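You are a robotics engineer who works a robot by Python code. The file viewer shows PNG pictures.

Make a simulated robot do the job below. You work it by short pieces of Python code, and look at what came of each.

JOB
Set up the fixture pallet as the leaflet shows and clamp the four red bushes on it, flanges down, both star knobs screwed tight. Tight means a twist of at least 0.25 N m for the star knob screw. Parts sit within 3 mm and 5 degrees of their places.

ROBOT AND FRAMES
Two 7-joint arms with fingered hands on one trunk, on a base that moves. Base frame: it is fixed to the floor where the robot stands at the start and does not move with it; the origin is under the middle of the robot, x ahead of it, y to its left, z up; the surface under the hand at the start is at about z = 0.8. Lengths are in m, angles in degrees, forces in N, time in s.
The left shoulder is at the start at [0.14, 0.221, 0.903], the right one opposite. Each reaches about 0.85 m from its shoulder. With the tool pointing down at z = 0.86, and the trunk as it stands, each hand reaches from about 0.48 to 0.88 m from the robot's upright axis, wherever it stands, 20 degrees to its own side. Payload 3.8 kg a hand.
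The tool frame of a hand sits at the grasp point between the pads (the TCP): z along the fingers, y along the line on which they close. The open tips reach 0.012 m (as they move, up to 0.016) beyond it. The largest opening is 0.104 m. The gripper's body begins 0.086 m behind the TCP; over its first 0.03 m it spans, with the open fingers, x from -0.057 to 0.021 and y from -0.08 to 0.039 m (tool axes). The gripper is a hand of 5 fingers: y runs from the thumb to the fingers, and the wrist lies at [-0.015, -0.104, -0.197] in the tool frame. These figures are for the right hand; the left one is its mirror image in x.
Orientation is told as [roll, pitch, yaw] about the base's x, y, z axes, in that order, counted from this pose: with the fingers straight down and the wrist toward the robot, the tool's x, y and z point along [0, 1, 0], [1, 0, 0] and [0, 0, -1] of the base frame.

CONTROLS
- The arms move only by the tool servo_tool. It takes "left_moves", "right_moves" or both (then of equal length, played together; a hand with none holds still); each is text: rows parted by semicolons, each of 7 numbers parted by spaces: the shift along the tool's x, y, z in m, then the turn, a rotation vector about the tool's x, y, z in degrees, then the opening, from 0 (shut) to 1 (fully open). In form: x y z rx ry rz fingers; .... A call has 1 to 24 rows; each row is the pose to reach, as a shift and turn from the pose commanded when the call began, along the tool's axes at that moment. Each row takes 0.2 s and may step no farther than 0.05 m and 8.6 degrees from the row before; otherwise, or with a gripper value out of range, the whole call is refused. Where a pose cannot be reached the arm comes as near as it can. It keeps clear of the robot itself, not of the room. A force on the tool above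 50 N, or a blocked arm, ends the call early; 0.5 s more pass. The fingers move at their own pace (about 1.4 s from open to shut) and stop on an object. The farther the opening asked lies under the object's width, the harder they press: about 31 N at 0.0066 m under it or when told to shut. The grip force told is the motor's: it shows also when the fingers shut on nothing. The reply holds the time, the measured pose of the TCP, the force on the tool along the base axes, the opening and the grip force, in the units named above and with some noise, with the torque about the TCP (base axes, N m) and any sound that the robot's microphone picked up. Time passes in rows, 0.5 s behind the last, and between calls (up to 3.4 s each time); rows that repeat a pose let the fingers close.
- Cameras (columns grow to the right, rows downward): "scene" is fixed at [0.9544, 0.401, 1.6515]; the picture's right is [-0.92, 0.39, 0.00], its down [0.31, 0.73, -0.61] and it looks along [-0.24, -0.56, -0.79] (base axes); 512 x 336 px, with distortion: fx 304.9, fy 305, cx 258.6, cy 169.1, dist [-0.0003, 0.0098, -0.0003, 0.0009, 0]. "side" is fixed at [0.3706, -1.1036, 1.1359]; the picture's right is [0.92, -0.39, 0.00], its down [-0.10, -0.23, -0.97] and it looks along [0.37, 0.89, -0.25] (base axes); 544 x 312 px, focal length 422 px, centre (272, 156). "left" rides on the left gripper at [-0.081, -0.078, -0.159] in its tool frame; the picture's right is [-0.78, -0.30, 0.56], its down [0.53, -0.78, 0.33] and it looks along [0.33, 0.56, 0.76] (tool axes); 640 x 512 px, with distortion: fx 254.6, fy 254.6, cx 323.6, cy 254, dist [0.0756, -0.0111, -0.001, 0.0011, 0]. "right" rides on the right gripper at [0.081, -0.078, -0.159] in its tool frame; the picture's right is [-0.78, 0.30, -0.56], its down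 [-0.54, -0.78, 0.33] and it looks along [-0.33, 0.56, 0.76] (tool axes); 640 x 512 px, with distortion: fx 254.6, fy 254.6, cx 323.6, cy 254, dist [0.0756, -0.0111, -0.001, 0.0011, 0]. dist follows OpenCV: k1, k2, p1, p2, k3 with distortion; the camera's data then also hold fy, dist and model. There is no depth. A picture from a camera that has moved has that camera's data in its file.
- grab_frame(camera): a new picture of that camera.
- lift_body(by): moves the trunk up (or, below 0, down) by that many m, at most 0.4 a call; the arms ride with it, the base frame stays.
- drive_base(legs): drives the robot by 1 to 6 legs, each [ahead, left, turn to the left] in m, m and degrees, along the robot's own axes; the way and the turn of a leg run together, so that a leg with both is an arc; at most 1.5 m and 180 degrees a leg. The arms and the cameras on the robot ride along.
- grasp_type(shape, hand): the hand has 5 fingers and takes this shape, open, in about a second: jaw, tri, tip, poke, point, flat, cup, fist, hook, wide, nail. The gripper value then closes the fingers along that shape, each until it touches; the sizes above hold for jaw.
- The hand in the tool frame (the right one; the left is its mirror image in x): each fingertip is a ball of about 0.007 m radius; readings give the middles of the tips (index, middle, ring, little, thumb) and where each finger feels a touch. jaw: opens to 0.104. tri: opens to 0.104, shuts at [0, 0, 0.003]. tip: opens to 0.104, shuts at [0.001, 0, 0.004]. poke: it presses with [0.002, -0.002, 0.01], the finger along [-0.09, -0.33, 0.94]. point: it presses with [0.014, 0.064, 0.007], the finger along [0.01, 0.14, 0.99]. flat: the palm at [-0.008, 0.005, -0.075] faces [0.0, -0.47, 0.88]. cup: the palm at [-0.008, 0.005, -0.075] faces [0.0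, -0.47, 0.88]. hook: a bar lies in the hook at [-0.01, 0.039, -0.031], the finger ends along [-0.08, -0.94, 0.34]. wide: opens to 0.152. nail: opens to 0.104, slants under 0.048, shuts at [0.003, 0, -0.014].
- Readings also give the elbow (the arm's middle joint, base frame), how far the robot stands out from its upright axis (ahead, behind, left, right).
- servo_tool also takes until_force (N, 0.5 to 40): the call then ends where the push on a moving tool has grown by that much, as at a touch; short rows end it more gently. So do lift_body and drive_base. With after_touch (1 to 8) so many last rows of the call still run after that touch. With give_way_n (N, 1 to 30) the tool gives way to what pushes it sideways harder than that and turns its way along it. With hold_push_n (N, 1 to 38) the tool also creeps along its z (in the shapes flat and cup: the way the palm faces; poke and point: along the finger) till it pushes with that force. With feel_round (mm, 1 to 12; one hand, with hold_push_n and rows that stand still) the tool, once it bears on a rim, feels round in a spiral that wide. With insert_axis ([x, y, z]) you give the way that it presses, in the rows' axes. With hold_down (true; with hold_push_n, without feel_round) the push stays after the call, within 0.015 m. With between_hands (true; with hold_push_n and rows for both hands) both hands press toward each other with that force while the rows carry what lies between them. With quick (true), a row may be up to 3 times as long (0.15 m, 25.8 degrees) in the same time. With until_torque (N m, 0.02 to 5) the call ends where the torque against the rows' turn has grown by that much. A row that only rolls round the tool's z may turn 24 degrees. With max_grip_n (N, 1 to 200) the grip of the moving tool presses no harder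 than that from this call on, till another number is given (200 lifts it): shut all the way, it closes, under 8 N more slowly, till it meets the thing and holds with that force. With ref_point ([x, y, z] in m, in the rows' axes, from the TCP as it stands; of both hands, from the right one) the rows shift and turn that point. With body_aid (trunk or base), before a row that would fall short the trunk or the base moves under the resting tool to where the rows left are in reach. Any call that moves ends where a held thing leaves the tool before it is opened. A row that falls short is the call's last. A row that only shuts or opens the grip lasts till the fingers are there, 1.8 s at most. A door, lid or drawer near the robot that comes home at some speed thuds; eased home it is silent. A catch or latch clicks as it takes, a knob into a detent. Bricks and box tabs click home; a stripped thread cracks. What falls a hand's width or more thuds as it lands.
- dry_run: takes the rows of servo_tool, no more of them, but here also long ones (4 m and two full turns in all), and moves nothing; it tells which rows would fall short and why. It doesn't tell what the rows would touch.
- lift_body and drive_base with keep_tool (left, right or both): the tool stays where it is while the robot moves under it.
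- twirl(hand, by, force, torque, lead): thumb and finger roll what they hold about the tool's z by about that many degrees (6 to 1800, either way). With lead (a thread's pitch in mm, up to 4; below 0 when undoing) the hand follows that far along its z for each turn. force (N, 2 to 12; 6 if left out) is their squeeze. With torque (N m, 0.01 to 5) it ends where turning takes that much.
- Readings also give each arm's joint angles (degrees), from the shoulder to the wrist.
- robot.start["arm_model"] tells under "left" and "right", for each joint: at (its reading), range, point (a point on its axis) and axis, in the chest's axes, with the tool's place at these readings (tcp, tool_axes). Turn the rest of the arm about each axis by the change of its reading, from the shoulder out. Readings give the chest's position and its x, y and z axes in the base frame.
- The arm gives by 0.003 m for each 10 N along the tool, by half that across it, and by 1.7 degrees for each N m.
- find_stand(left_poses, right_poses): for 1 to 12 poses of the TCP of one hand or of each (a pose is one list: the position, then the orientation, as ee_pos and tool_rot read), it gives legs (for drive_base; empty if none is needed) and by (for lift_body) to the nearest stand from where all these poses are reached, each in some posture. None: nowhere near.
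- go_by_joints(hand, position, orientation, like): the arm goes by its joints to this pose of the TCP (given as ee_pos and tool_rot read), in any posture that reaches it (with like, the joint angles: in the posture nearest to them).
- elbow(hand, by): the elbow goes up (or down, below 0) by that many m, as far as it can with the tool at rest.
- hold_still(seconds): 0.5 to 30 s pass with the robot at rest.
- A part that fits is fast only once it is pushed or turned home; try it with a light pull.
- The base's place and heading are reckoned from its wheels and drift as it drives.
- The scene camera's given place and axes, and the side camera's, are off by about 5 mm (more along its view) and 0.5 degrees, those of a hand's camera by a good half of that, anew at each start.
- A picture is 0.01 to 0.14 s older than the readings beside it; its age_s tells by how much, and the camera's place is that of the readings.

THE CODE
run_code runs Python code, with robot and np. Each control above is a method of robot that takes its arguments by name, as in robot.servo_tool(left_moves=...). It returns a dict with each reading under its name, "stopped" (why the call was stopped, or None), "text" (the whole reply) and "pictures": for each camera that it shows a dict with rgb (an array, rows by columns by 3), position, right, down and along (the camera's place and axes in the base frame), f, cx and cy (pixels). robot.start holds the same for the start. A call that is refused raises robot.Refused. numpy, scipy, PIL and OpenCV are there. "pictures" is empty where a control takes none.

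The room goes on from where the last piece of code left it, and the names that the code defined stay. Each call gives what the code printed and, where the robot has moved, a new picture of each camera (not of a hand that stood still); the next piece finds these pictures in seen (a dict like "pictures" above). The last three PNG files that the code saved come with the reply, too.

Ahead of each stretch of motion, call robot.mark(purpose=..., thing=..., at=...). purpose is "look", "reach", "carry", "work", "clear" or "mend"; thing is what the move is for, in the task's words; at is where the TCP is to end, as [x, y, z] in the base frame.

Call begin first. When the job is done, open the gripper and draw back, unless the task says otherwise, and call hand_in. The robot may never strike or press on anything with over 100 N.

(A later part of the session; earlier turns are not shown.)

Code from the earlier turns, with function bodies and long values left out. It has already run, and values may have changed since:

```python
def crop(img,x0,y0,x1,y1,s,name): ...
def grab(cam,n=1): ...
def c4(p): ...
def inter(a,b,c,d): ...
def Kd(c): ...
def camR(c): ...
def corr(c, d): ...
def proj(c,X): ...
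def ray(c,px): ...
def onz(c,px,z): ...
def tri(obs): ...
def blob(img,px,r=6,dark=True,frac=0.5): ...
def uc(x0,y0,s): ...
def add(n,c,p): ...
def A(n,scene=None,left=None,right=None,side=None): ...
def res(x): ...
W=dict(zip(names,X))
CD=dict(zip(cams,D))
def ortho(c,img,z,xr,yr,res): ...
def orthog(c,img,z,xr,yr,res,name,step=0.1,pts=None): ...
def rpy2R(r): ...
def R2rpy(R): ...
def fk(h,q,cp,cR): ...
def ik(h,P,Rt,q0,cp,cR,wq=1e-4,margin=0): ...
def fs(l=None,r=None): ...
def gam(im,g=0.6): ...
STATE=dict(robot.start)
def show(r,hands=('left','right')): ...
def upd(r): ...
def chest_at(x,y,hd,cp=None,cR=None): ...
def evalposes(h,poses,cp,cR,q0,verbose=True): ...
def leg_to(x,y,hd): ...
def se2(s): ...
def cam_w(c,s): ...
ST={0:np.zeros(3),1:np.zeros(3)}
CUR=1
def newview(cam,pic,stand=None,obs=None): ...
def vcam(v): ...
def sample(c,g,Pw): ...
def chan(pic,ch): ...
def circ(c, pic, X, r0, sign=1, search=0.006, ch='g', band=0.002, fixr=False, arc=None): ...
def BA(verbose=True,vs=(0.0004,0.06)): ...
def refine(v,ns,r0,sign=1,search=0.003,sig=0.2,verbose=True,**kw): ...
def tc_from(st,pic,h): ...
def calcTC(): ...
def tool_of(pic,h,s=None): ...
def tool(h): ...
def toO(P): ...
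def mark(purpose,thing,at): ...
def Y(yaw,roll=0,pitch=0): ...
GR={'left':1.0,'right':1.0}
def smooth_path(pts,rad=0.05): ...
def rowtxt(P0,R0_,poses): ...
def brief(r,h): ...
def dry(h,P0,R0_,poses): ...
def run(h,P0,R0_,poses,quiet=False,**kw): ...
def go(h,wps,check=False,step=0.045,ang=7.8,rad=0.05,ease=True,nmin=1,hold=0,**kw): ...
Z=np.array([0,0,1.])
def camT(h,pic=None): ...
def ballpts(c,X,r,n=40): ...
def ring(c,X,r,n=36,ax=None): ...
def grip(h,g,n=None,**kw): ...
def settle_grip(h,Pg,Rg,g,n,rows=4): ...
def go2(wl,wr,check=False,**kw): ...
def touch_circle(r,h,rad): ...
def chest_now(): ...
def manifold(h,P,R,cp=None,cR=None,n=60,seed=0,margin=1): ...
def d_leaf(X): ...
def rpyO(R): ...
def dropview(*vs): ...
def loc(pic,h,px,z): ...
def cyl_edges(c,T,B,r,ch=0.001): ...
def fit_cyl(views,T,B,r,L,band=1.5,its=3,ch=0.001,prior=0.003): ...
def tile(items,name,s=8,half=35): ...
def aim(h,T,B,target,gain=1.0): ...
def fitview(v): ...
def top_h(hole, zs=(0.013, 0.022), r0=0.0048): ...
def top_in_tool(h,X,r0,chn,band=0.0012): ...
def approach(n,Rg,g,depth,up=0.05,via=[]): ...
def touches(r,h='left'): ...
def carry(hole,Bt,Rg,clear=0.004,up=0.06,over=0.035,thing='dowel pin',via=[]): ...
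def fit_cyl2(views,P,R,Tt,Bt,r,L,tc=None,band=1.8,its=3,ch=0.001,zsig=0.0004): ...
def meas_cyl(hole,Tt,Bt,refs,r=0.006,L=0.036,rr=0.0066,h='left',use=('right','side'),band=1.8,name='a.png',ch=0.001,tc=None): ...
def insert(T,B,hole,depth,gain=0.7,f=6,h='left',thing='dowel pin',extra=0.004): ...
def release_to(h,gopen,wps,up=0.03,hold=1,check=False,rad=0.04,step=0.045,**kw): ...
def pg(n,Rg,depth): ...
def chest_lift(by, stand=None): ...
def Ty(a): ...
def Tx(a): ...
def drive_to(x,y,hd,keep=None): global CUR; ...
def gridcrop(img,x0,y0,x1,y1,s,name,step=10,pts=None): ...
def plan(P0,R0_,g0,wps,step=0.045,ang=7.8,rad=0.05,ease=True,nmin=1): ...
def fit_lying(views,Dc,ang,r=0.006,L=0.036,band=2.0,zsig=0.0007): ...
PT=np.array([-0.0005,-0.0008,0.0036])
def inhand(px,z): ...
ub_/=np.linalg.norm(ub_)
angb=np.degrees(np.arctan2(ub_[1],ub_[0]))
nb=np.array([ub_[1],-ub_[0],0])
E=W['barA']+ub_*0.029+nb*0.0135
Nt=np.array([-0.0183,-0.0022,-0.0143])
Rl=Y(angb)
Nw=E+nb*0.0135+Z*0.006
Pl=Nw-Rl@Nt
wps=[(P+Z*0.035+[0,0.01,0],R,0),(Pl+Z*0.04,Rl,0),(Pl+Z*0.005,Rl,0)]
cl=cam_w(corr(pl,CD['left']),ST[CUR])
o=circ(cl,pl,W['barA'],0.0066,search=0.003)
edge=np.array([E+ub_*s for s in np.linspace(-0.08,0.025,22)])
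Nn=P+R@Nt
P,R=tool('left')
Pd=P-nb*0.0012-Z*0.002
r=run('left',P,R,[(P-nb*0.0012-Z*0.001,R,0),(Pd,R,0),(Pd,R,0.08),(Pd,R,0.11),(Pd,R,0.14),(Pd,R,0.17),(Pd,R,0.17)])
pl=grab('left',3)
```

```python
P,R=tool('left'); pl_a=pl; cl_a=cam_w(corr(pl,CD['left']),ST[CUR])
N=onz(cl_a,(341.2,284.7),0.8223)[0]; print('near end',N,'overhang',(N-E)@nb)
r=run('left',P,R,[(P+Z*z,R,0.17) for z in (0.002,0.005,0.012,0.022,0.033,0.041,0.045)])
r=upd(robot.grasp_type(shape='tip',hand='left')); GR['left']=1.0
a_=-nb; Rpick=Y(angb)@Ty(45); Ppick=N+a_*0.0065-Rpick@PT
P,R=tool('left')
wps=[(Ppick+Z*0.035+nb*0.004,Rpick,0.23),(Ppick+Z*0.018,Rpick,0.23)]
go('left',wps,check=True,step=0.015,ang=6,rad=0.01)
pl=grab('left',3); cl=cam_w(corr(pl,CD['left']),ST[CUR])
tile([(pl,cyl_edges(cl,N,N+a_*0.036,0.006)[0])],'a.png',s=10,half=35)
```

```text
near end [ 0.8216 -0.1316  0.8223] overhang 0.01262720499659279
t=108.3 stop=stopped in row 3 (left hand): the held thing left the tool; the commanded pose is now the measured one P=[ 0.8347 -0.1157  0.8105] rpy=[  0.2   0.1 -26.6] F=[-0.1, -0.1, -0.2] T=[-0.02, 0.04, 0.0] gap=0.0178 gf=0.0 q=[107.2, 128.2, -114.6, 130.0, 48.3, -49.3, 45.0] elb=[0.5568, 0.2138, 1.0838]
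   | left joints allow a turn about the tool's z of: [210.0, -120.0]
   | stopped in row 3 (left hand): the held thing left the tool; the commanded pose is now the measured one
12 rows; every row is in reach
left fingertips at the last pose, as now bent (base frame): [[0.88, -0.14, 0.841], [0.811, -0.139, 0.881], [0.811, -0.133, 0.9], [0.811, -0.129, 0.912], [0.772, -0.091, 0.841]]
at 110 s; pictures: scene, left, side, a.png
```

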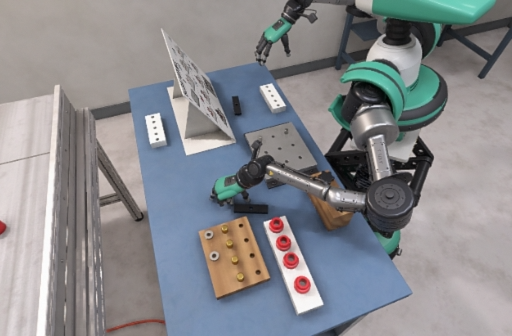

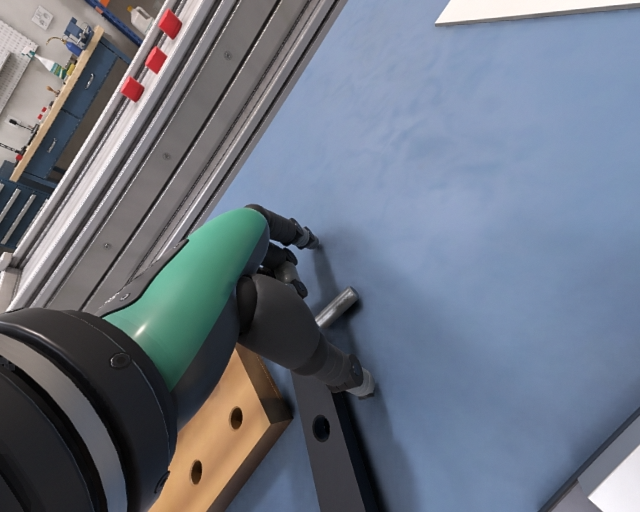

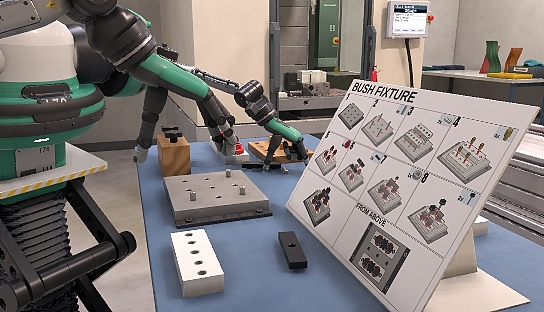

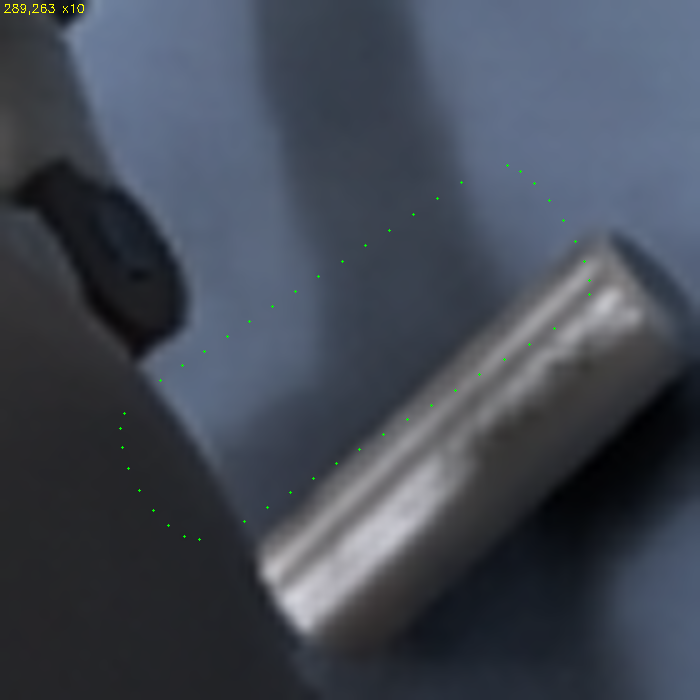

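```python
class Stop(Exception): pass
_run=run
def run(h,P0,R0_,poses,quiet=False,**kw):
    r=_run(h,P0,R0_,poses,quiet,**kw); globals()['LAST']=r
    s=r['stopped']
    if s and not(('until_force' in kw or 'until_torque' in kw) and ('as much as was asked' in s or 'torque' in s)) and 'feel_round' not in kw: raise Stop(s)
    return r
print(STATE['text'])
pl=grab('left',4); cl=cam_w(corr(pl,CD['left']),ST[CUR]); psn=grab('scene',4)
gridcrop(pl['rgb'],260,230,420,512,4,'a.png')
gridcrop(psn['rgb'],200,170,300,240,10,'b.png')
o=circ(cl,pl,onz(cl,(321,428),0.8163)[0],0.0066,search=0.003); print(o)
print(onz(cl,[(355,292),(320,323)],0.806))
```

```text
time_s: 109.2
left_ee_pos: [0.8363, -0.1029, 0.809]
left_tool_rot: [0.3, 0.5, -25.7]
left_force: [-0.2, -0.4, 0.1]
left_ft_torque: [0.01, 0.05, -0.03]
left_finger_gap: 0.0925
left_gripper_force: 0.0
left_shape: tip
left_fingertips: [[0.0006, 0.057, 0.0028], [0.0072, -0.0046, -0.0466], [0.0257, -0.0069, -0.0559], [0.0362, -0.0086, -0.0622], [0.0004, -0.0562, 0.0029]]
left_touch: [[0.0016, 0.0571, 0.0087], -, -, -, [-0.0003, -0.0557, 0.0103]]
left_joint angles: [107.1, 128.1, -114.5, 129.9, 48.6, -49.4, 44.9]
left_elbow: [0.5557, 0.2145, 1.0832]
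right_ee_pos: [0.4939, -0.5205, 0.9873]
right_tool_rot: [0.1, 0.1, 5.5]
right_force: [-0.2, -0.1, -0.2]
right_ft_torque: [0.03, 0.02, 0.03]
right_finger_gap: 0.1037
right_gripper_force: 0.0
right_shape: jaw
right_fingertips: [[0.0065, 0.0586, 0.0032], [-0.0101, 0.0583, 0.0042], [-0.028, 0.0586, -0.0003], [-0.0428, 0.0567, -0.0189], [0.0002, -0.0587, 0.0024]]
right_joint angles: [91.2, 42.5, -67.9, 114.7, 83.6, -70.8, 11.2]
right_elbow: [0.0771, -0.6042, 1.0904]
trunk travel left (down, up): [-0.196, 0.261]
robot x, y, heading: [0.2309, -0.1369, -54.5]
stands out: [0.539, 0.383, 0.576, 0.467]
chest position: [0.2487, -0.153, 1.1213]
chest axes: [[0.5712, -0.801, -0.1793], [0.814, 0.5808, -0.0018], [0.1056, -0.1449, 0.9838]]
(array([ 0.7816, -0.0531,  0.8163]), np.float64(0.006726611524700074), np.float64(0.05627275828958564), np.float64(1.0))
[[ 0.8205 -0.131   0.806 ]
 [ 0.8305 -0.0949  0.806 ]]
at 110 s; pictures: a.png, b.png
```

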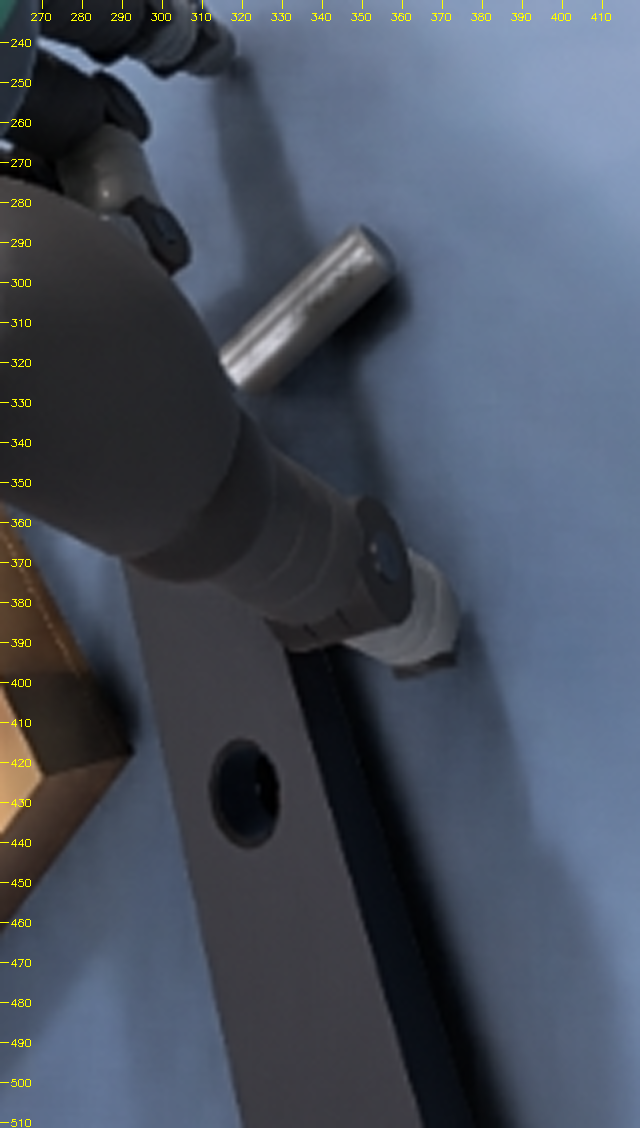

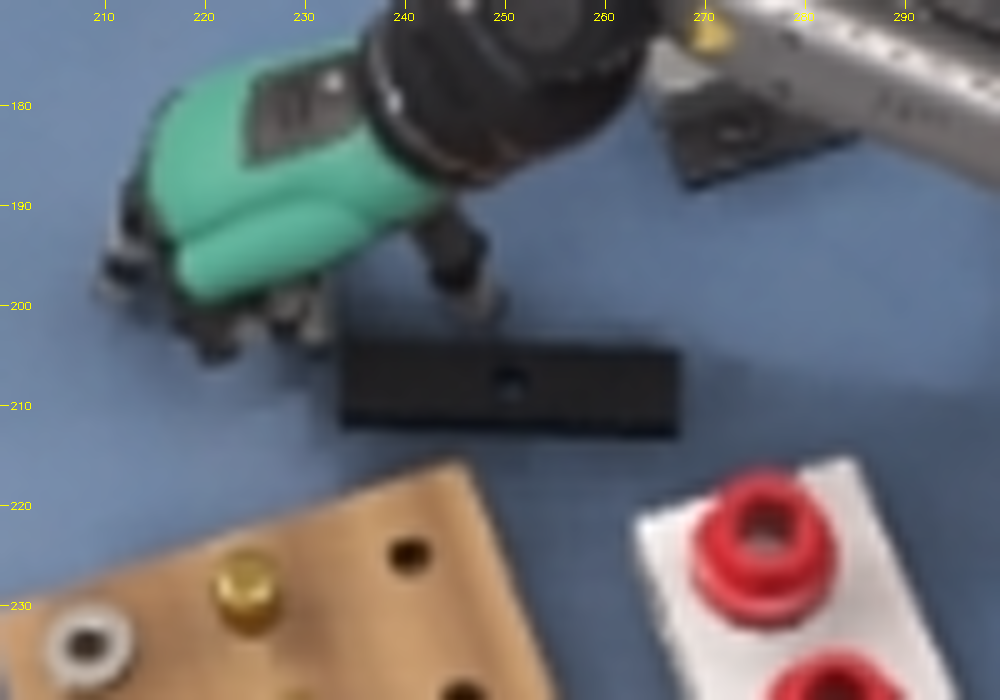

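```python
BARA=np.array([0.7816,-0.0531,0.8163])
N=onz(cl,(354.0,291.8),0.806)[0]; Fe=onz(cl,(318.5,323.0),0.806)[0]; a_=(Fe-N)/np.linalg.norm(Fe-N); ang=np.degrees(np.arctan2(a_[1],a_[0])); print(N,Fe,ang,np.linalg.norm(Fe-N))
tile([(pl,cyl_edges(cl,N,N+a_*0.036,0.006)[0])],'a.png',s=10,half=35)
Rv=Y(ang-90); Dg=N+a_*0.016; Dg[2]=0.8
PN=np.array([-0.003,-0.0015,-0.0145]); Pn=Dg+Z*0.0072-Rv@PN
P,R=tool('left'); GR['left']=1.0
mark('mend','fallen dowel pin',Pn)
r=go('left',[(P+Z*0.022,R,1.0),(Pn+Z*0.042,Rv,1.0)],step=0.012,rad=0.01)
assert tool('left')[0][2]>0.83
r=upd(robot.grasp_type(shape='nail',hand='left')); GR['left']=1.0
P,R=tool('left')
r=run('left',P,R,[(P,R,0.24),(Pn+Z*0.03,Rv,0.24),(Pn+Z*0.02,Rv,0.24),(Pn+Z*0.014,Rv,0.24)]); print(r['left_fingertips'])
pl=grab('left',4); cl=cam_w(corr(pl,CD['left']),ST[CUR])
tile([(pl,cyl_edges(cl,N,N+a_*0.036,0.006)[0])],'b.png',s=8,half=45)
print('err',(tool('left')[0]-Pn)*1000)
```

```text
[ 0.8212 -0.1307  0.806 ] [ 0.8316 -0.0941  0.806 ] 74.17227387407202 0.038049740700947327
t=111.0 stop=None P=[ 0.8286 -0.1137  0.8347] rpy=[  0.  -0. -16.] F=[0.4, 0.0, -0.3] T=[-0.01, -0.01, -0.01] gap=0.104 gf=0.0 q=[109.6, 129.0, -112.8, 134.4, 44.5, -59.9, 57.0] elb=[0.5563, 0.2147, 1.0776]
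   | left joints allow a turn about the tool's z of: [220.0, -110.0]
t=114.8 stop=None P=[ 0.8279 -0.1123  0.8058] rpy=[  0.1   0.  -15.9] F=[-0.2, -0.1, 0.1] T=[-0.01, 0.04, -0.02] gap=0.0247 gf=0.1 q=[108.8, 127.5, -118.1, 132.4, 39.2, -56.0, 60.6] elb=[0.5619, 0.2126, 1.0781]
   | left joints allow a turn about the tool's z of: [220.0, -110.0]
[[-0.0015, 0.0203, -0.0144], [0.0096, -0.0037, -0.0462], [0.0248, -0.0068, -0.0552], [0.0362, -0.0081, -0.0608], [-0.002, -0.0199, -0.0146]]
err [ 0.0698  0.5183 13.0535]
at 115 s; pictures: scene, left, side, a.png, b.png
```

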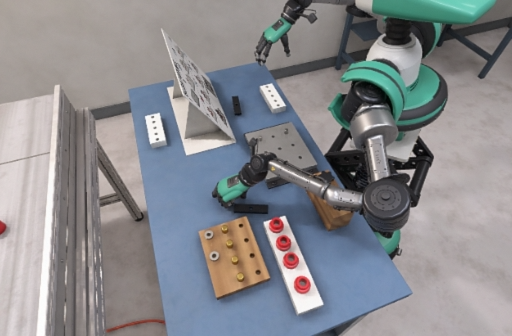

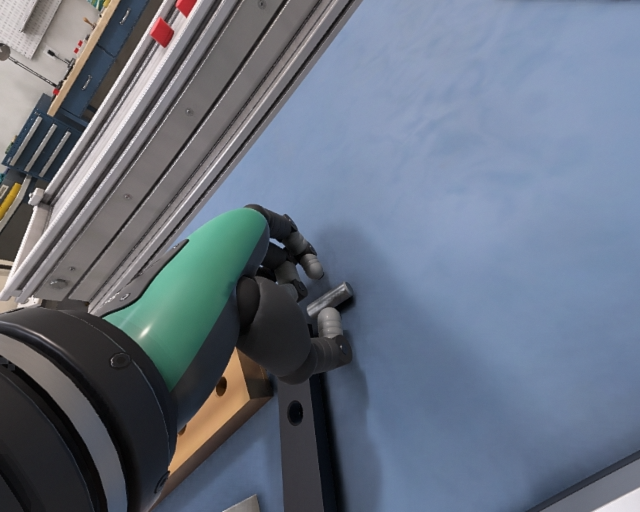

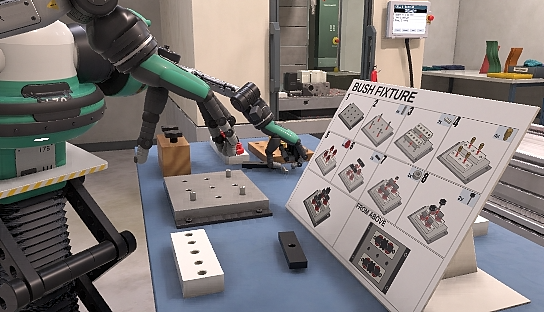

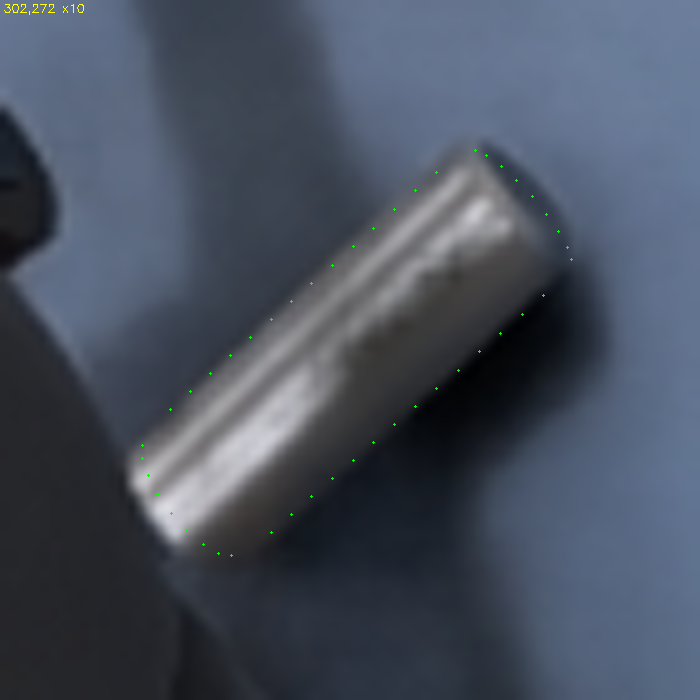

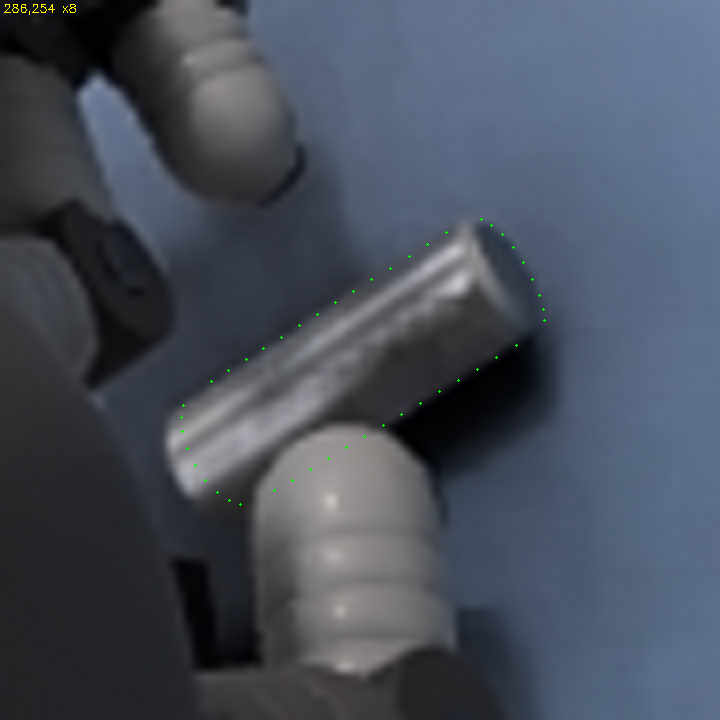

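```python
P,R=tool('left')
r=run('left',P,R,[(Pn+Z*z,Rv,0.24) for z in (0.009,0.005,0.002,0.0,-0.002,-0.004)],until_force=2.0)
P,R=tool('left'); print((P-Pn)*1000, r['left_fingertips'])
assert abs((P-Pn)[2])<0.003
r=run('left',P,R,[(P,R,0.0)]*7,max_grip_n=5,hold_push_n=3); print(r['left_fingertips'])
assert r['left_gripper_force']>3 and r['left_finger_gap']>0.003
P,R=tool('left')
r=run('left',P,R,[(P+Z*z,R,0) for z in (0.004,0.012,0.020)]); print(r['left_fingertips'])
assert len(touches(r))==2
pl=grab('left',3); ct=camT('left'); gridcrop(pl['rgb'],280,245,370,335,8,'a.png')
print(W['tray_c0'],W['tray_c1'],W['tray_c3'])
```

```text
t=116.6 stop=stopped in row 6 (left hand): the force on the tool changed by as much as was asked; the commanded pose now lies on the row's line, as far along as the tool got P=[ 0.8304 -0.1131  0.793 ] rpy=[  0.  -0. -16.] F=[0.1, 0.2, 1.9] T=[0.0, -0.03, 0.0] gap=0.0246 gf=0.1 q=[109.3, 127.1, -120.3, 131.5, 37.2, -54.7, 61.7] elb=[0.5649, 0.2096, 1.0743]
   | left_touch: [[-0.0061, 0.0152, -0.0074], -, -, -, -]
   | left joints allow a turn about the tool's z of: [30.0, -110.0]
   | stopped in row 6 (left hand): the force on the tool changed by as much as was asked; the commanded pose now lies on the row's line, as far along as the tool got
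[ 2.5154 -0.2631  0.3236] [[-0.0023, 0.0196, -0.0138], [0.0096, -0.0037, -0.0462], [0.0248, -0.0068, -0.0552], [0.0362, -0.0081, -0.0608], [-0.002, -0.0199, -0.0146]]
t=119.1 stop=None P=[ 0.829  -0.1126  0.7919] rpy=[  0.1  -0.2 -15.9] F=[1.1, 1.5, 3.2] T=[-0.06, -0.02, 0.05] gap=0.0083 gf=4.8 q=[109.3, 127.0, -120.4, 131.4, 37.1, -54.6, 61.8] elb=[0.5649, 0.2096, 1.0743]
   | left_mean force: [0.13, 0.69, 2.56]
   | left_touch: [[-0.0055, 0.0077, -0.0107], -, -, -, [-0.0031, -0.0067, -0.0136]]
   | right_mean force: [0.06, -0.1, 0.03]
   | left joints allow a turn about the tool's z of: [30.0, -110.0]
[[-0.0039, 0.0102, -0.0136], [0.007, -0.0033, -0.0567], [0.0247, -0.0063, -0.0641], [0.0371, -0.0059, -0.0688], [-0.0034, -0.0132, -0.0162]]
t=120.1 stop=None P=[ 0.8281 -0.1125  0.8104] rpy=[  0.    0.1 -15.9] F=[0.2, 0.4, -0.2] T=[0.02, -0.05, 0.01] gap=0.0078 gf=5.4 q=[108.4, 128.1, -116.4, 133.0, 40.6, -56.5, 59.8] elb=[0.5574, 0.215, 1.0795]
   | left_touch: [[-0.0039, 0.0056, -0.0132], -, -, -, [-0.0029, -0.0066, -0.0146]]
   | left joints allow a turn about the tool's z of: [220.0, -110.0]
[[-0.0039, 0.0102, -0.0136], [0.007, -0.0033, -0.0567], [0.0247, -0.0063, -0.0641], [0.0371, -0.0059, -0.0688], [-0.0026, -0.0133, -0.015]]
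[ 0.8084 -0.0298  0.824 ] [ 0.9566 -0.0387  0.8239] [0.8211 0.1689 0.824 ]
at 120 s; pictures: scene, left, side, a.png
```

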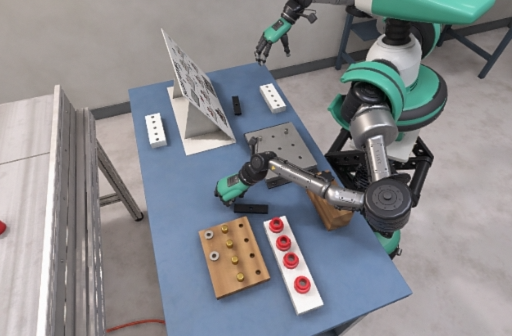

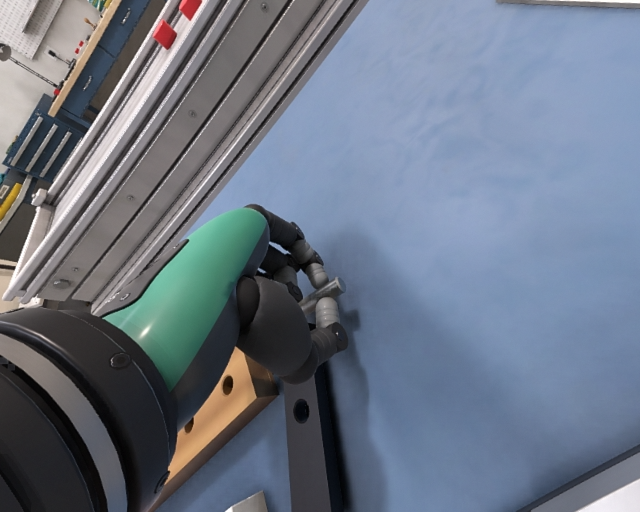

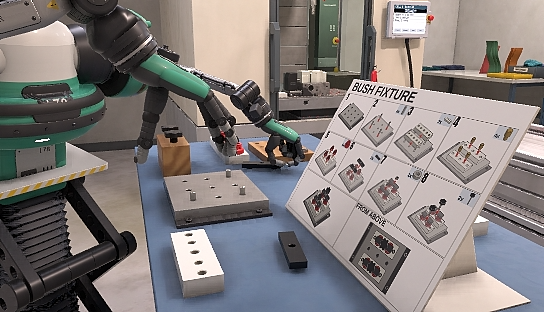

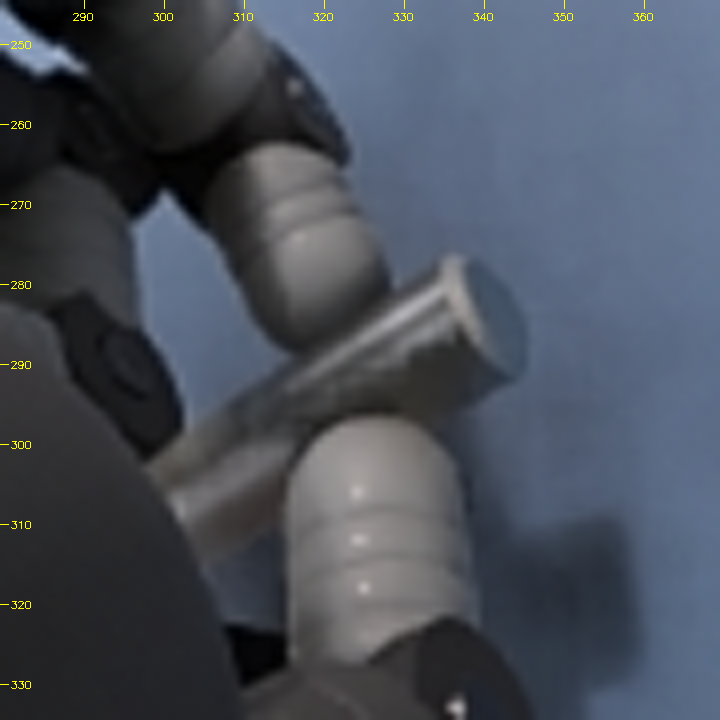

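```python
Nt=onz(ct,(341.2,284.2),-0.0140)[0]; print(Nt)
ut=W['tray_c1']-W['tray_c0']; ut[2]=0; ut/=np.linalg.norm(ut); angt=np.degrees(np.arctan2(ut[1],ut[0])); nt=np.array([ut[1],-ut[0],0])
ZT=0.8232; E=W['tray_c0']+ut*0.018; E[2]=ZT
Rl=Y(angt); Nw=E+nt*0.0135+Z*0.006; Pl=Nw-Rl@Nt
P,R=tool('left')
wps=[(P+Z*0.03,R,0),(Pl+Z*0.03,Rl,0),(Pl+Z*0.006,Rl,0)]
ps=go('left',wps+[(Pl,Rl,0),(Pl+Z*0.045,Rl,0),(Nw+Z*0.03,Rl@Ty(45),0),(Nw,Rl@Ty(45),0)],check=True,step=0.03,rad=0.015)
cp,cR=chest_now(); q=np.array(STATE['left_joint angles'])
for P_,R_,g in ps:
    q,e=ik('left',P_,R_,q,cp,cR); pts=fk('left',q,cp,cR)[2]; print(np.round(P_,3),'e %.1f'%(e*1000),np.round(q),np.round(pts[3],2))
```

```text
[-0.0199 -0.0029 -0.014 ]
16 rows; every row is in reach
left fingertips at the last pose, as now bent (base frame): [[0.835, -0.045, 0.837], [0.821, -0.066, 0.876], [0.819, -0.059, 0.893], [0.819, -0.054, 0.905], [0.812, -0.044, 0.839]]
[ 0.828 -0.113  0.824] e 0.0 [ 108.  128. -114.  134.   43.  -58.   58.] [0.56 0.21 1.08]
[ 0.828 -0.095  0.841] e 0.0 [ 106.  131. -109.  135.   46.  -59.   57.] [0.55 0.21 1.09]
[ 0.829 -0.067  0.843] e 0.0 [ 104.  136. -107.  135.   47.  -59.   58.] [0.52 0.22 1.09]
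[ 0.829 -0.039  0.844] e 0.0 [ 102.  139. -106.  135.   47.  -58.   59.] [0.51 0.22 1.1 ]
[ 0.83  -0.025  0.826] e 0.0 [ 102.  140. -109.  134.   44.  -55.   60.] [0.5  0.22 1.1 ]
[ 0.83  -0.025  0.838] e 0.0 [ 102.  141. -107.  134.   46.  -57.   59.] [0.5  0.23 1.1 ]
[ 0.829 -0.028  0.857] e 0.0 [ 101.  140. -103.  136.   48.  -62.   59.] [0.5  0.22 1.1 ]
[ 0.829 -0.03   0.859] e 0.0 [ 100.  135. -102.  137.   43.  -69.   62.] [0.53 0.22 1.11]
[ 0.828 -0.033  0.86 ] e 0.0 [  98.  129. -102.  138.   40.  -77.   64.] [0.56 0.21 1.12]
[ 0.827 -0.035  0.86 ] e 0.0 [  96.  123. -102.  137.   37.  -85.   66.] [0.59 0.19 1.12]
[ 0.827 -0.038  0.859] e 0.0 [  94.  116. -102.  136.   35.  -93.   67.] [0.61 0.18 1.12]
[ 0.826 -0.04   0.857] e 0.0 [  92.  110. -103.  134.   33. -100.   67.] [0.64 0.16 1.12]
[ 0.826 -0.042  0.855] e 0.0 [  91.  105. -104.  132.   31. -105.   67.] [0.66 0.14 1.12]
[ 0.826 -0.044  0.84 ] e 0.0 [  90.  103. -105.  131.   30. -105.   69.] [0.66 0.13 1.11]
[ 0.826 -0.044  0.832] e 0.0 [  89.  102. -106.  130.   30. -104.   71.] [0.67 0.13 1.11]
[ 0.826 -0.044  0.829] e 0.0 [  89.  102. -107.  130.   30. -104.   71.] [0.67 0.13 1.11]
at 120 s; pictures: scene, side
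```

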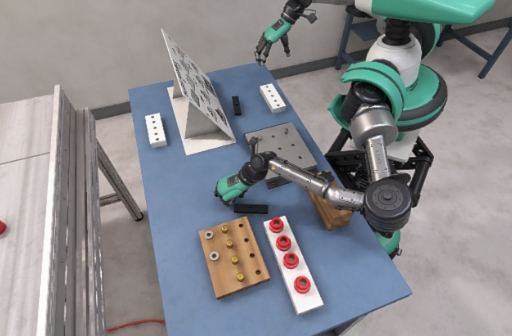

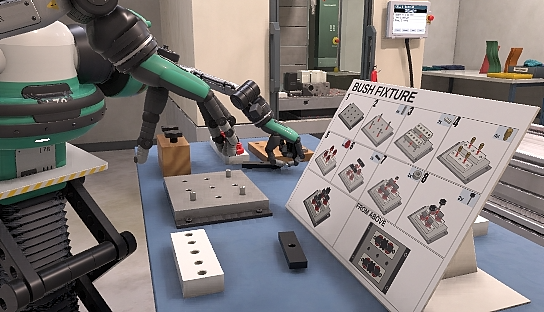

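```python
mark('mend','fallen dowel pin',Pl)
r=go('left',wps,step=0.022,rad=0.018); print(r['left_fingertips'])
pl=grab('left',4); cl=cam_w(corr(pl,CD['left']),ST[CUR]); P,R=tool('left')
edge=np.array([E+ut*s for s in np.linspace(-0.018,0.04,14)]+[E-ut*0.018-nt*s for s in np.linspace(0,0.1,20)])
Nn=P+R@Nt
tile([(pl,np.vstack([cyl_edges(cl,Nn,Nn+0.0375*R[:,0],0.006)[0],proj(cl,edge)]))],'a.png',s=7,half=70)
print('overhang',(Nn-E)@nt,'height',Nn[2]-ZT-0.006,'from corner',(Nn-E)@ut+0.018)
```

```text
t=122.3 stop=None P=[ 0.8307 -0.0217  0.8231] rpy=[ 0.1 -0.  -3.2] F=[-0.2, 0.5, -1.0] T=[0.01, 0.02, 0.01] gap=0.0078 gf=4.9 q=[99.6, 139.4, -109.7, 133.2, 42.6, -53.6, 62.8] elb=[0.501, 0.2327, 1.1079]
   | left_touch: [[-0.0038, 0.0052, -0.0126], -, -, -, [-0.0029, -0.0059, -0.0136]]
   | left joints allow a turn about the tool's z of: [30.0, -110.0]
[[-0.0039, 0.0102, -0.0136], [0.007, -0.0033, -0.0567], [0.0247, -0.0063, -0.0641], [0.0371, -0.0059, -0.0688], [-0.0026, -0.0133, -0.015]]
overhang 0.010533351256035276 height 0.007912450538235865 from corner 0.018982188638419786
at 122 s; pictures: scene, left, side, a.png
```

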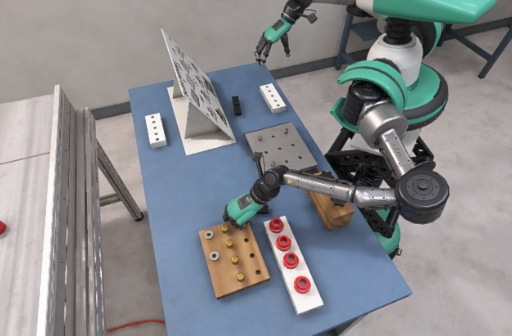

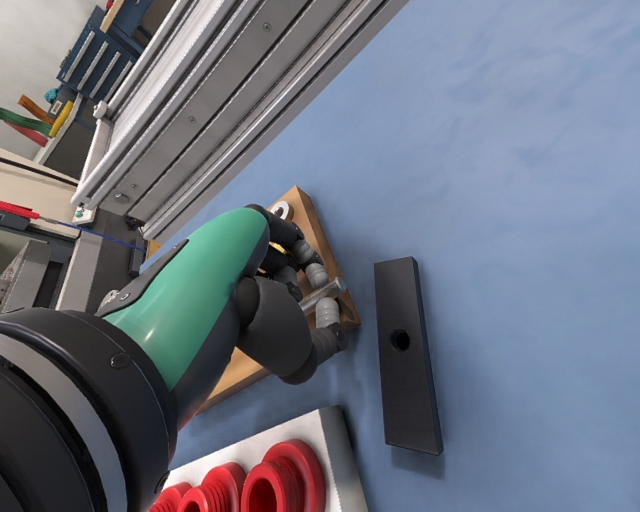

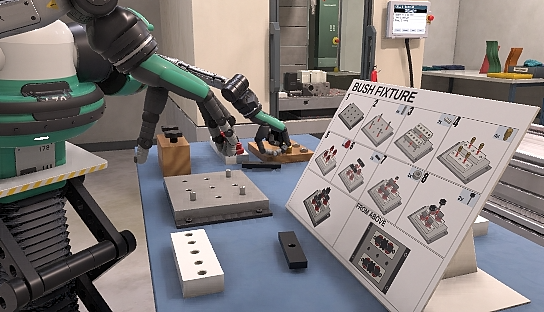

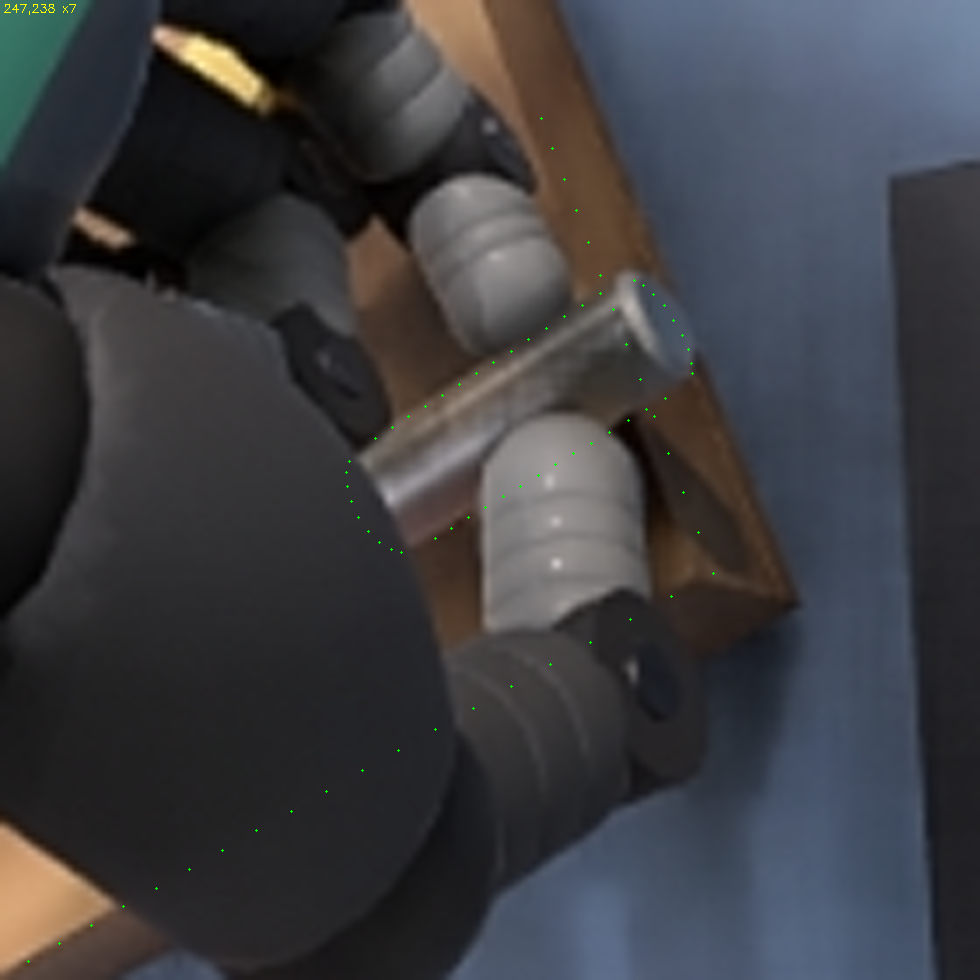

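```python
P,R=tool('left'); Pd=P+nt*0.0030
r=run('left',P,R,[(Pd-Z*z,R,0) for z in (0.002,0.0045,0.0065,0.008,0.0095,0.011)],until_force=1.6)
P,R=tool('left'); Nn=P+R@Nt; oh=(Nn-E)@nt; hh=Nn[2]-ZT-0.006; print('overhang',oh,'height',hh)
assert 0.011<oh<0.0152 and hh<0.0025
r=run('left',P,R,[(P,R,0.08),(P,R,0.11),(P,R,0.14),(P,R,0.18),(P,R,0.18)]); print(r['left_fingertips'])
Ptop=P+Z*0.047
def lift_clear(h,Ptop,R,g):
    for k in range(2):
        P,R_=tool(h); n=int(np.ceil((Ptop[2]-P[2])/0.009))+1; w=np.ones(n); w[0]=0.3; w[1]=0.6; w[-1]=0.4; u=np.cumsum(w)/w.sum()
        try: return run(h,P,R_,[(P+(Ptop-P)*t,R,g) for t in u])
        except Stop as e:
            if 'held thing' not in str(e) or k: raise
r=lift_clear('left',Ptop,R,0.18)
pl=grab('left',4); cl=cam_w(corr(pl,CD['left']),ST[CUR])
tile([(pl,np.vstack([cyl_edges(cl,Nn*[1,1,0]+Z*(ZT+0.006),Nn*[1,1,0]+Z*(ZT+0.006)+0.0375*R[:,0],0.006)[0],proj(cl,edge[:14])]))],'a.png',s=10,half=45)
```

```text
t=123.7 stop=stopped in row 5 (left hand): the force on the tool changed by as much as was asked; the commanded pose now lies on the row's line, as far along as the tool got P=[ 0.8301 -0.026   0.8172] rpy=[ 0.1 -0.1 -3.2] F=[0.2, -0.4, -0.4] T=[0.01, 0.02, 0.01] gap=0.0078 gf=4.9 q=[99.8, 138.6, -110.8, 133.2, 41.2, -53.7, 64.3] elb=[0.5044, 0.2308, 1.1063]
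   | left_touch: [[-0.0043, 0.0051, -0.0129], -, -, -, [-0.0031, -0.007, -0.0138]]
   | left joints allow a turn about the tool's z of: [30.0, -110.0]
   | stopped in row 5 (left hand): the force on the tool changed by as much as was asked; the commanded pose now lies on the row's line, as far along as the tool got
overhang 0.014847002103504018 height 0.002014682177346022
t=125.1 stop=None P=[ 0.8301 -0.026   0.817 ] rpy=[ 0.1 -0.1 -3.2] F=[0.2, -0.5, 0.1] T=[0.0, -0.01, -0.01] gap=0.0181 gf=0.1 q=[99.8, 138.5, -110.9, 133.2, 41.1, -53.7, 64.3] elb=[0.5047, 0.2297, 1.11]
   | left_mean force: [0.15, -0.02, 0.32]
   | right_mean force: [-0.09, 0.0, 0.0]
   | left joints allow a turn about the tool's z of: [30.0, -110.0]
[[-0.0041, 0.0147, -0.0137], [0.007, -0.0033, -0.0567], [0.0247, -0.0063, -0.0641], [0.0371, -0.0059, -0.0688], [-0.0028, -0.017, -0.0143]]
t=127.0 stop=None P=[ 0.8305 -0.0266  0.8645] rpy=[ 0.1 -0.  -3.1] F=[-0.1, -0.5, 0.7] T=[-0.01, 0.01, 0.0] gap=0.0186 gf=0.0 q=[97.4, 140.8, -100.5, 135.8, 50.8, -57.6, 59.6] elb=[0.4961, 0.2321, 1.122]
   | left joints allow a turn about the tool's z of: [220.0, -110.0]
at 127 s; pictures: scene, left, side, a.png
```

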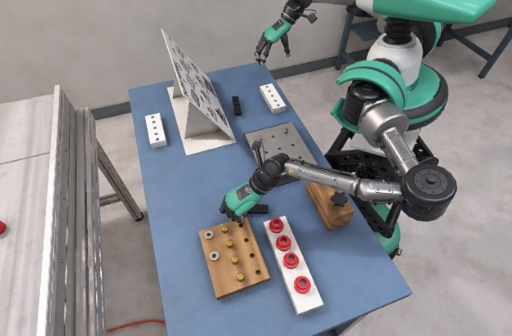

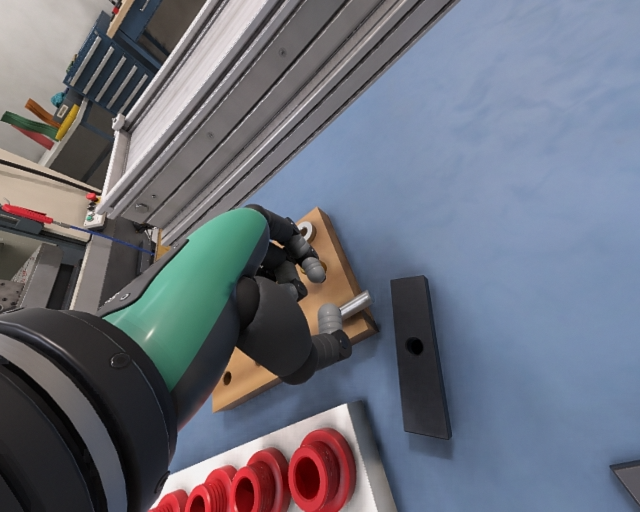

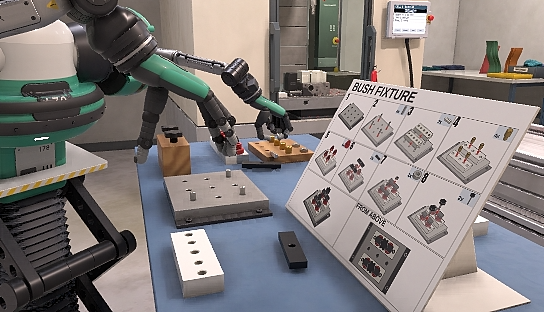

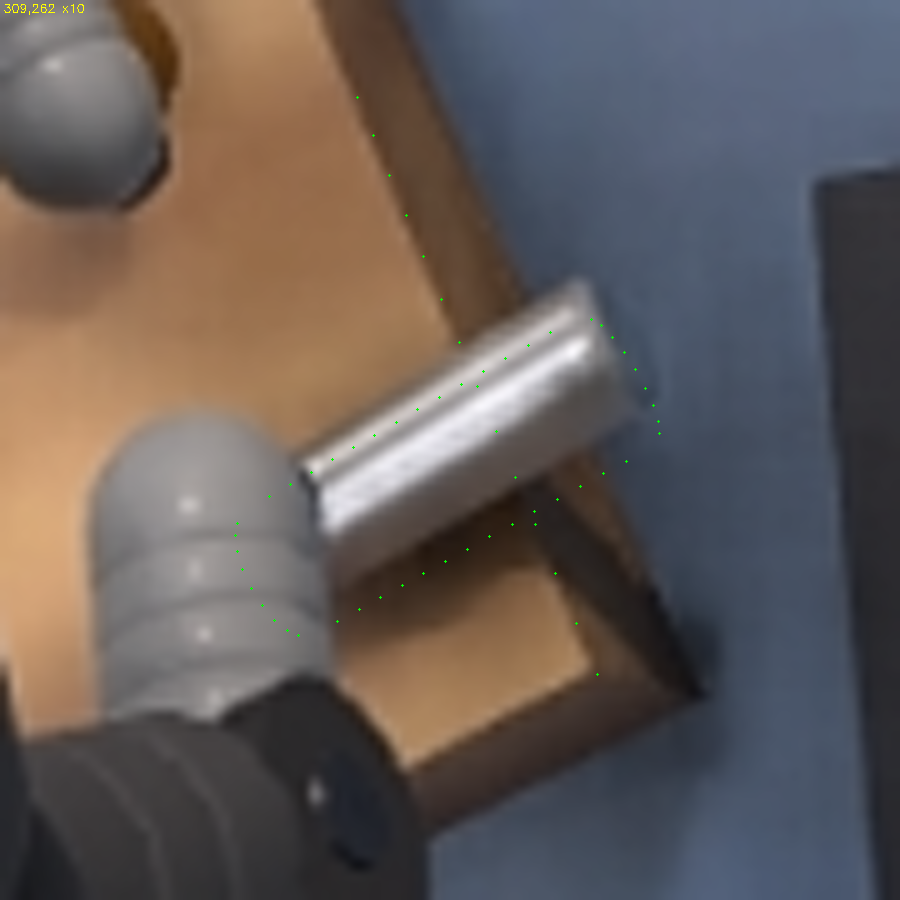

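```python
cl_a=cl; pl_a=pl; pxa=(370.3,296.3)
N=onz(cl,pxa,ZT+0.006)[0]; print('near end',N,'overhang',(N-E)@nt)
assert tool('left')[0][2]>0.86
r=upd(robot.grasp_type(shape='tip',hand='left')); GR['left']=1.0
a_=-nt; Rpick=Y(angt)@Ty(45); Ppick=N+a_*0.0072-Rpick@PT
P,R=tool('left')
mark('mend','fallen dowel pin',Ppick)
wps=[(Ppick+Z*0.036+nt*0.003,Rpick,0.23),(Ppick+Z*0.02,Rpick,0.23)]
r=go('left',wps,step=0.012,ang=6,rad=0.008); print(r['left_fingertips'])
pl=grab('left',4); cl=cam_w(corr(pl,CD['left']),ST[CUR])
tile([(pl,np.vstack([cyl_edges(cl,N,N+a_*0.0375,0.006)[0],proj(cl,edge[:14])]))],'a.png',s=10,half=50)
```

```text
near end [ 0.8285 -0.0462  0.8292] overhang 0.015173894275910293
t=131.2 stop=None P=[ 0.8299 -0.0409  0.852 ] rpy=[44.6 -0.2 -3.4] F=[-0.1, 0.3, 0.0] T=[-0.01, -0.03, 0.0] gap=0.0233 gf=0.0 q=[83.6, 104.2, -98.3, 131.6, 32.1, -103.6, 69.1] elb=[0.6617, 0.1473, 1.1265]
   | left joints allow a turn about the tool's z of: [160.0, -10.0]
[[0.0, 0.0186, 0.0045], [0.0091, -0.004, -0.0469], [0.0245, -0.0069, -0.0553], [0.0375, -0.0084, -0.0623], [0.0007, -0.0205, 0.0029]]
at 131 s; pictures: scene, left, side, a.png
```

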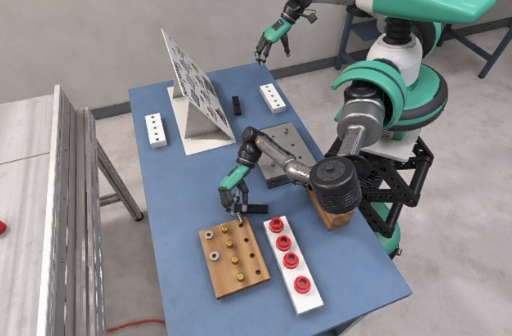

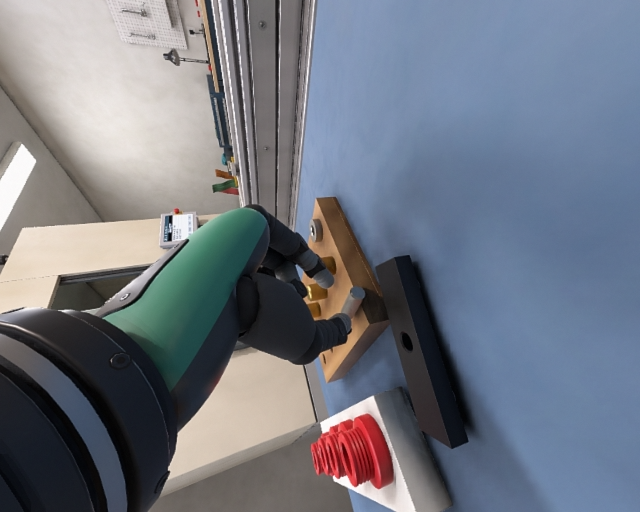

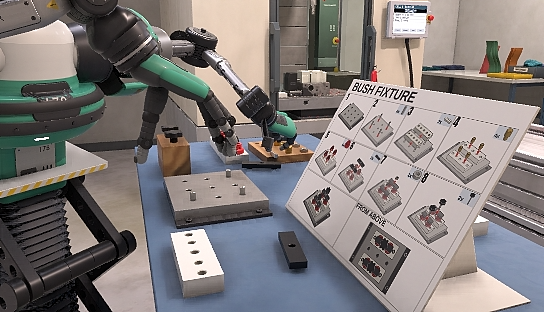

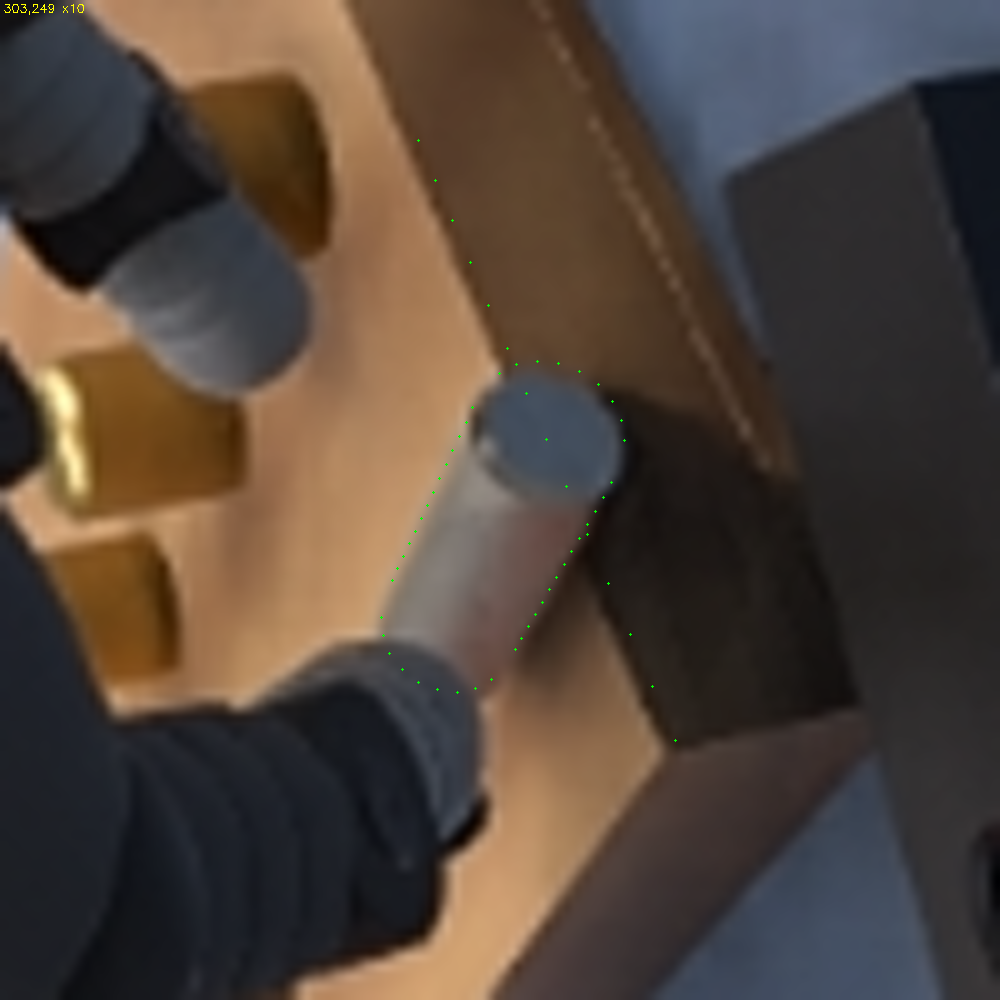

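```python
N2=tri([(cl,(357.6,292.0)),(cl_a,pxa)]); print(N2,N)
N=onz(cl,(357.6,292.0),(N2[2]+ZT+0.006)/2)[0]; print(N)
PT=np.array([-0.0006,-0.0006,0.0034]); Ppick=N+a_*0.0072-Rpick@PT
P,R=tool('left')
r=run('left',P,R,[(Ppick+Z*z,Rpick,0.23) for z in (0.014,0.009,0.005,0.002,0.0005,0.0)]); P,R=tool('left'); print('err',(P-Ppick)*1000)
pl=grab('left',4); cl=cam_w(corr(pl,CD['left']),ST[CUR])
tile([(pl,np.vstack([cyl_edges(cl,N,N+a_*0.0375,0.006)[0]]))],'a.png',s=10,half=45)
```

```text
[ 0.8277 -0.0463  0.8301] [ 0.8285 -0.0462  0.8292]
[ 0.8277 -0.0455  0.8296]
t=132.7 stop=None P=[ 0.8262 -0.0404  0.8331] rpy=[45.2  0.2 -3.3] F=[-0.9, -0.5, -0.2] T=[-0.02, -0.02, -0.05] gap=0.024 gf=0.1 q=[81.6, 102.4, -100.1, 130.2, 31.0, -102.6, 71.7] elb=[0.6667, 0.1407, 1.1217]
   | left joints allow a turn about the tool's z of: [160.0, -20.0]
err [-2.4075 -0.077   0.6626]
at 133 s; pictures: scene, left, side, a.png
```

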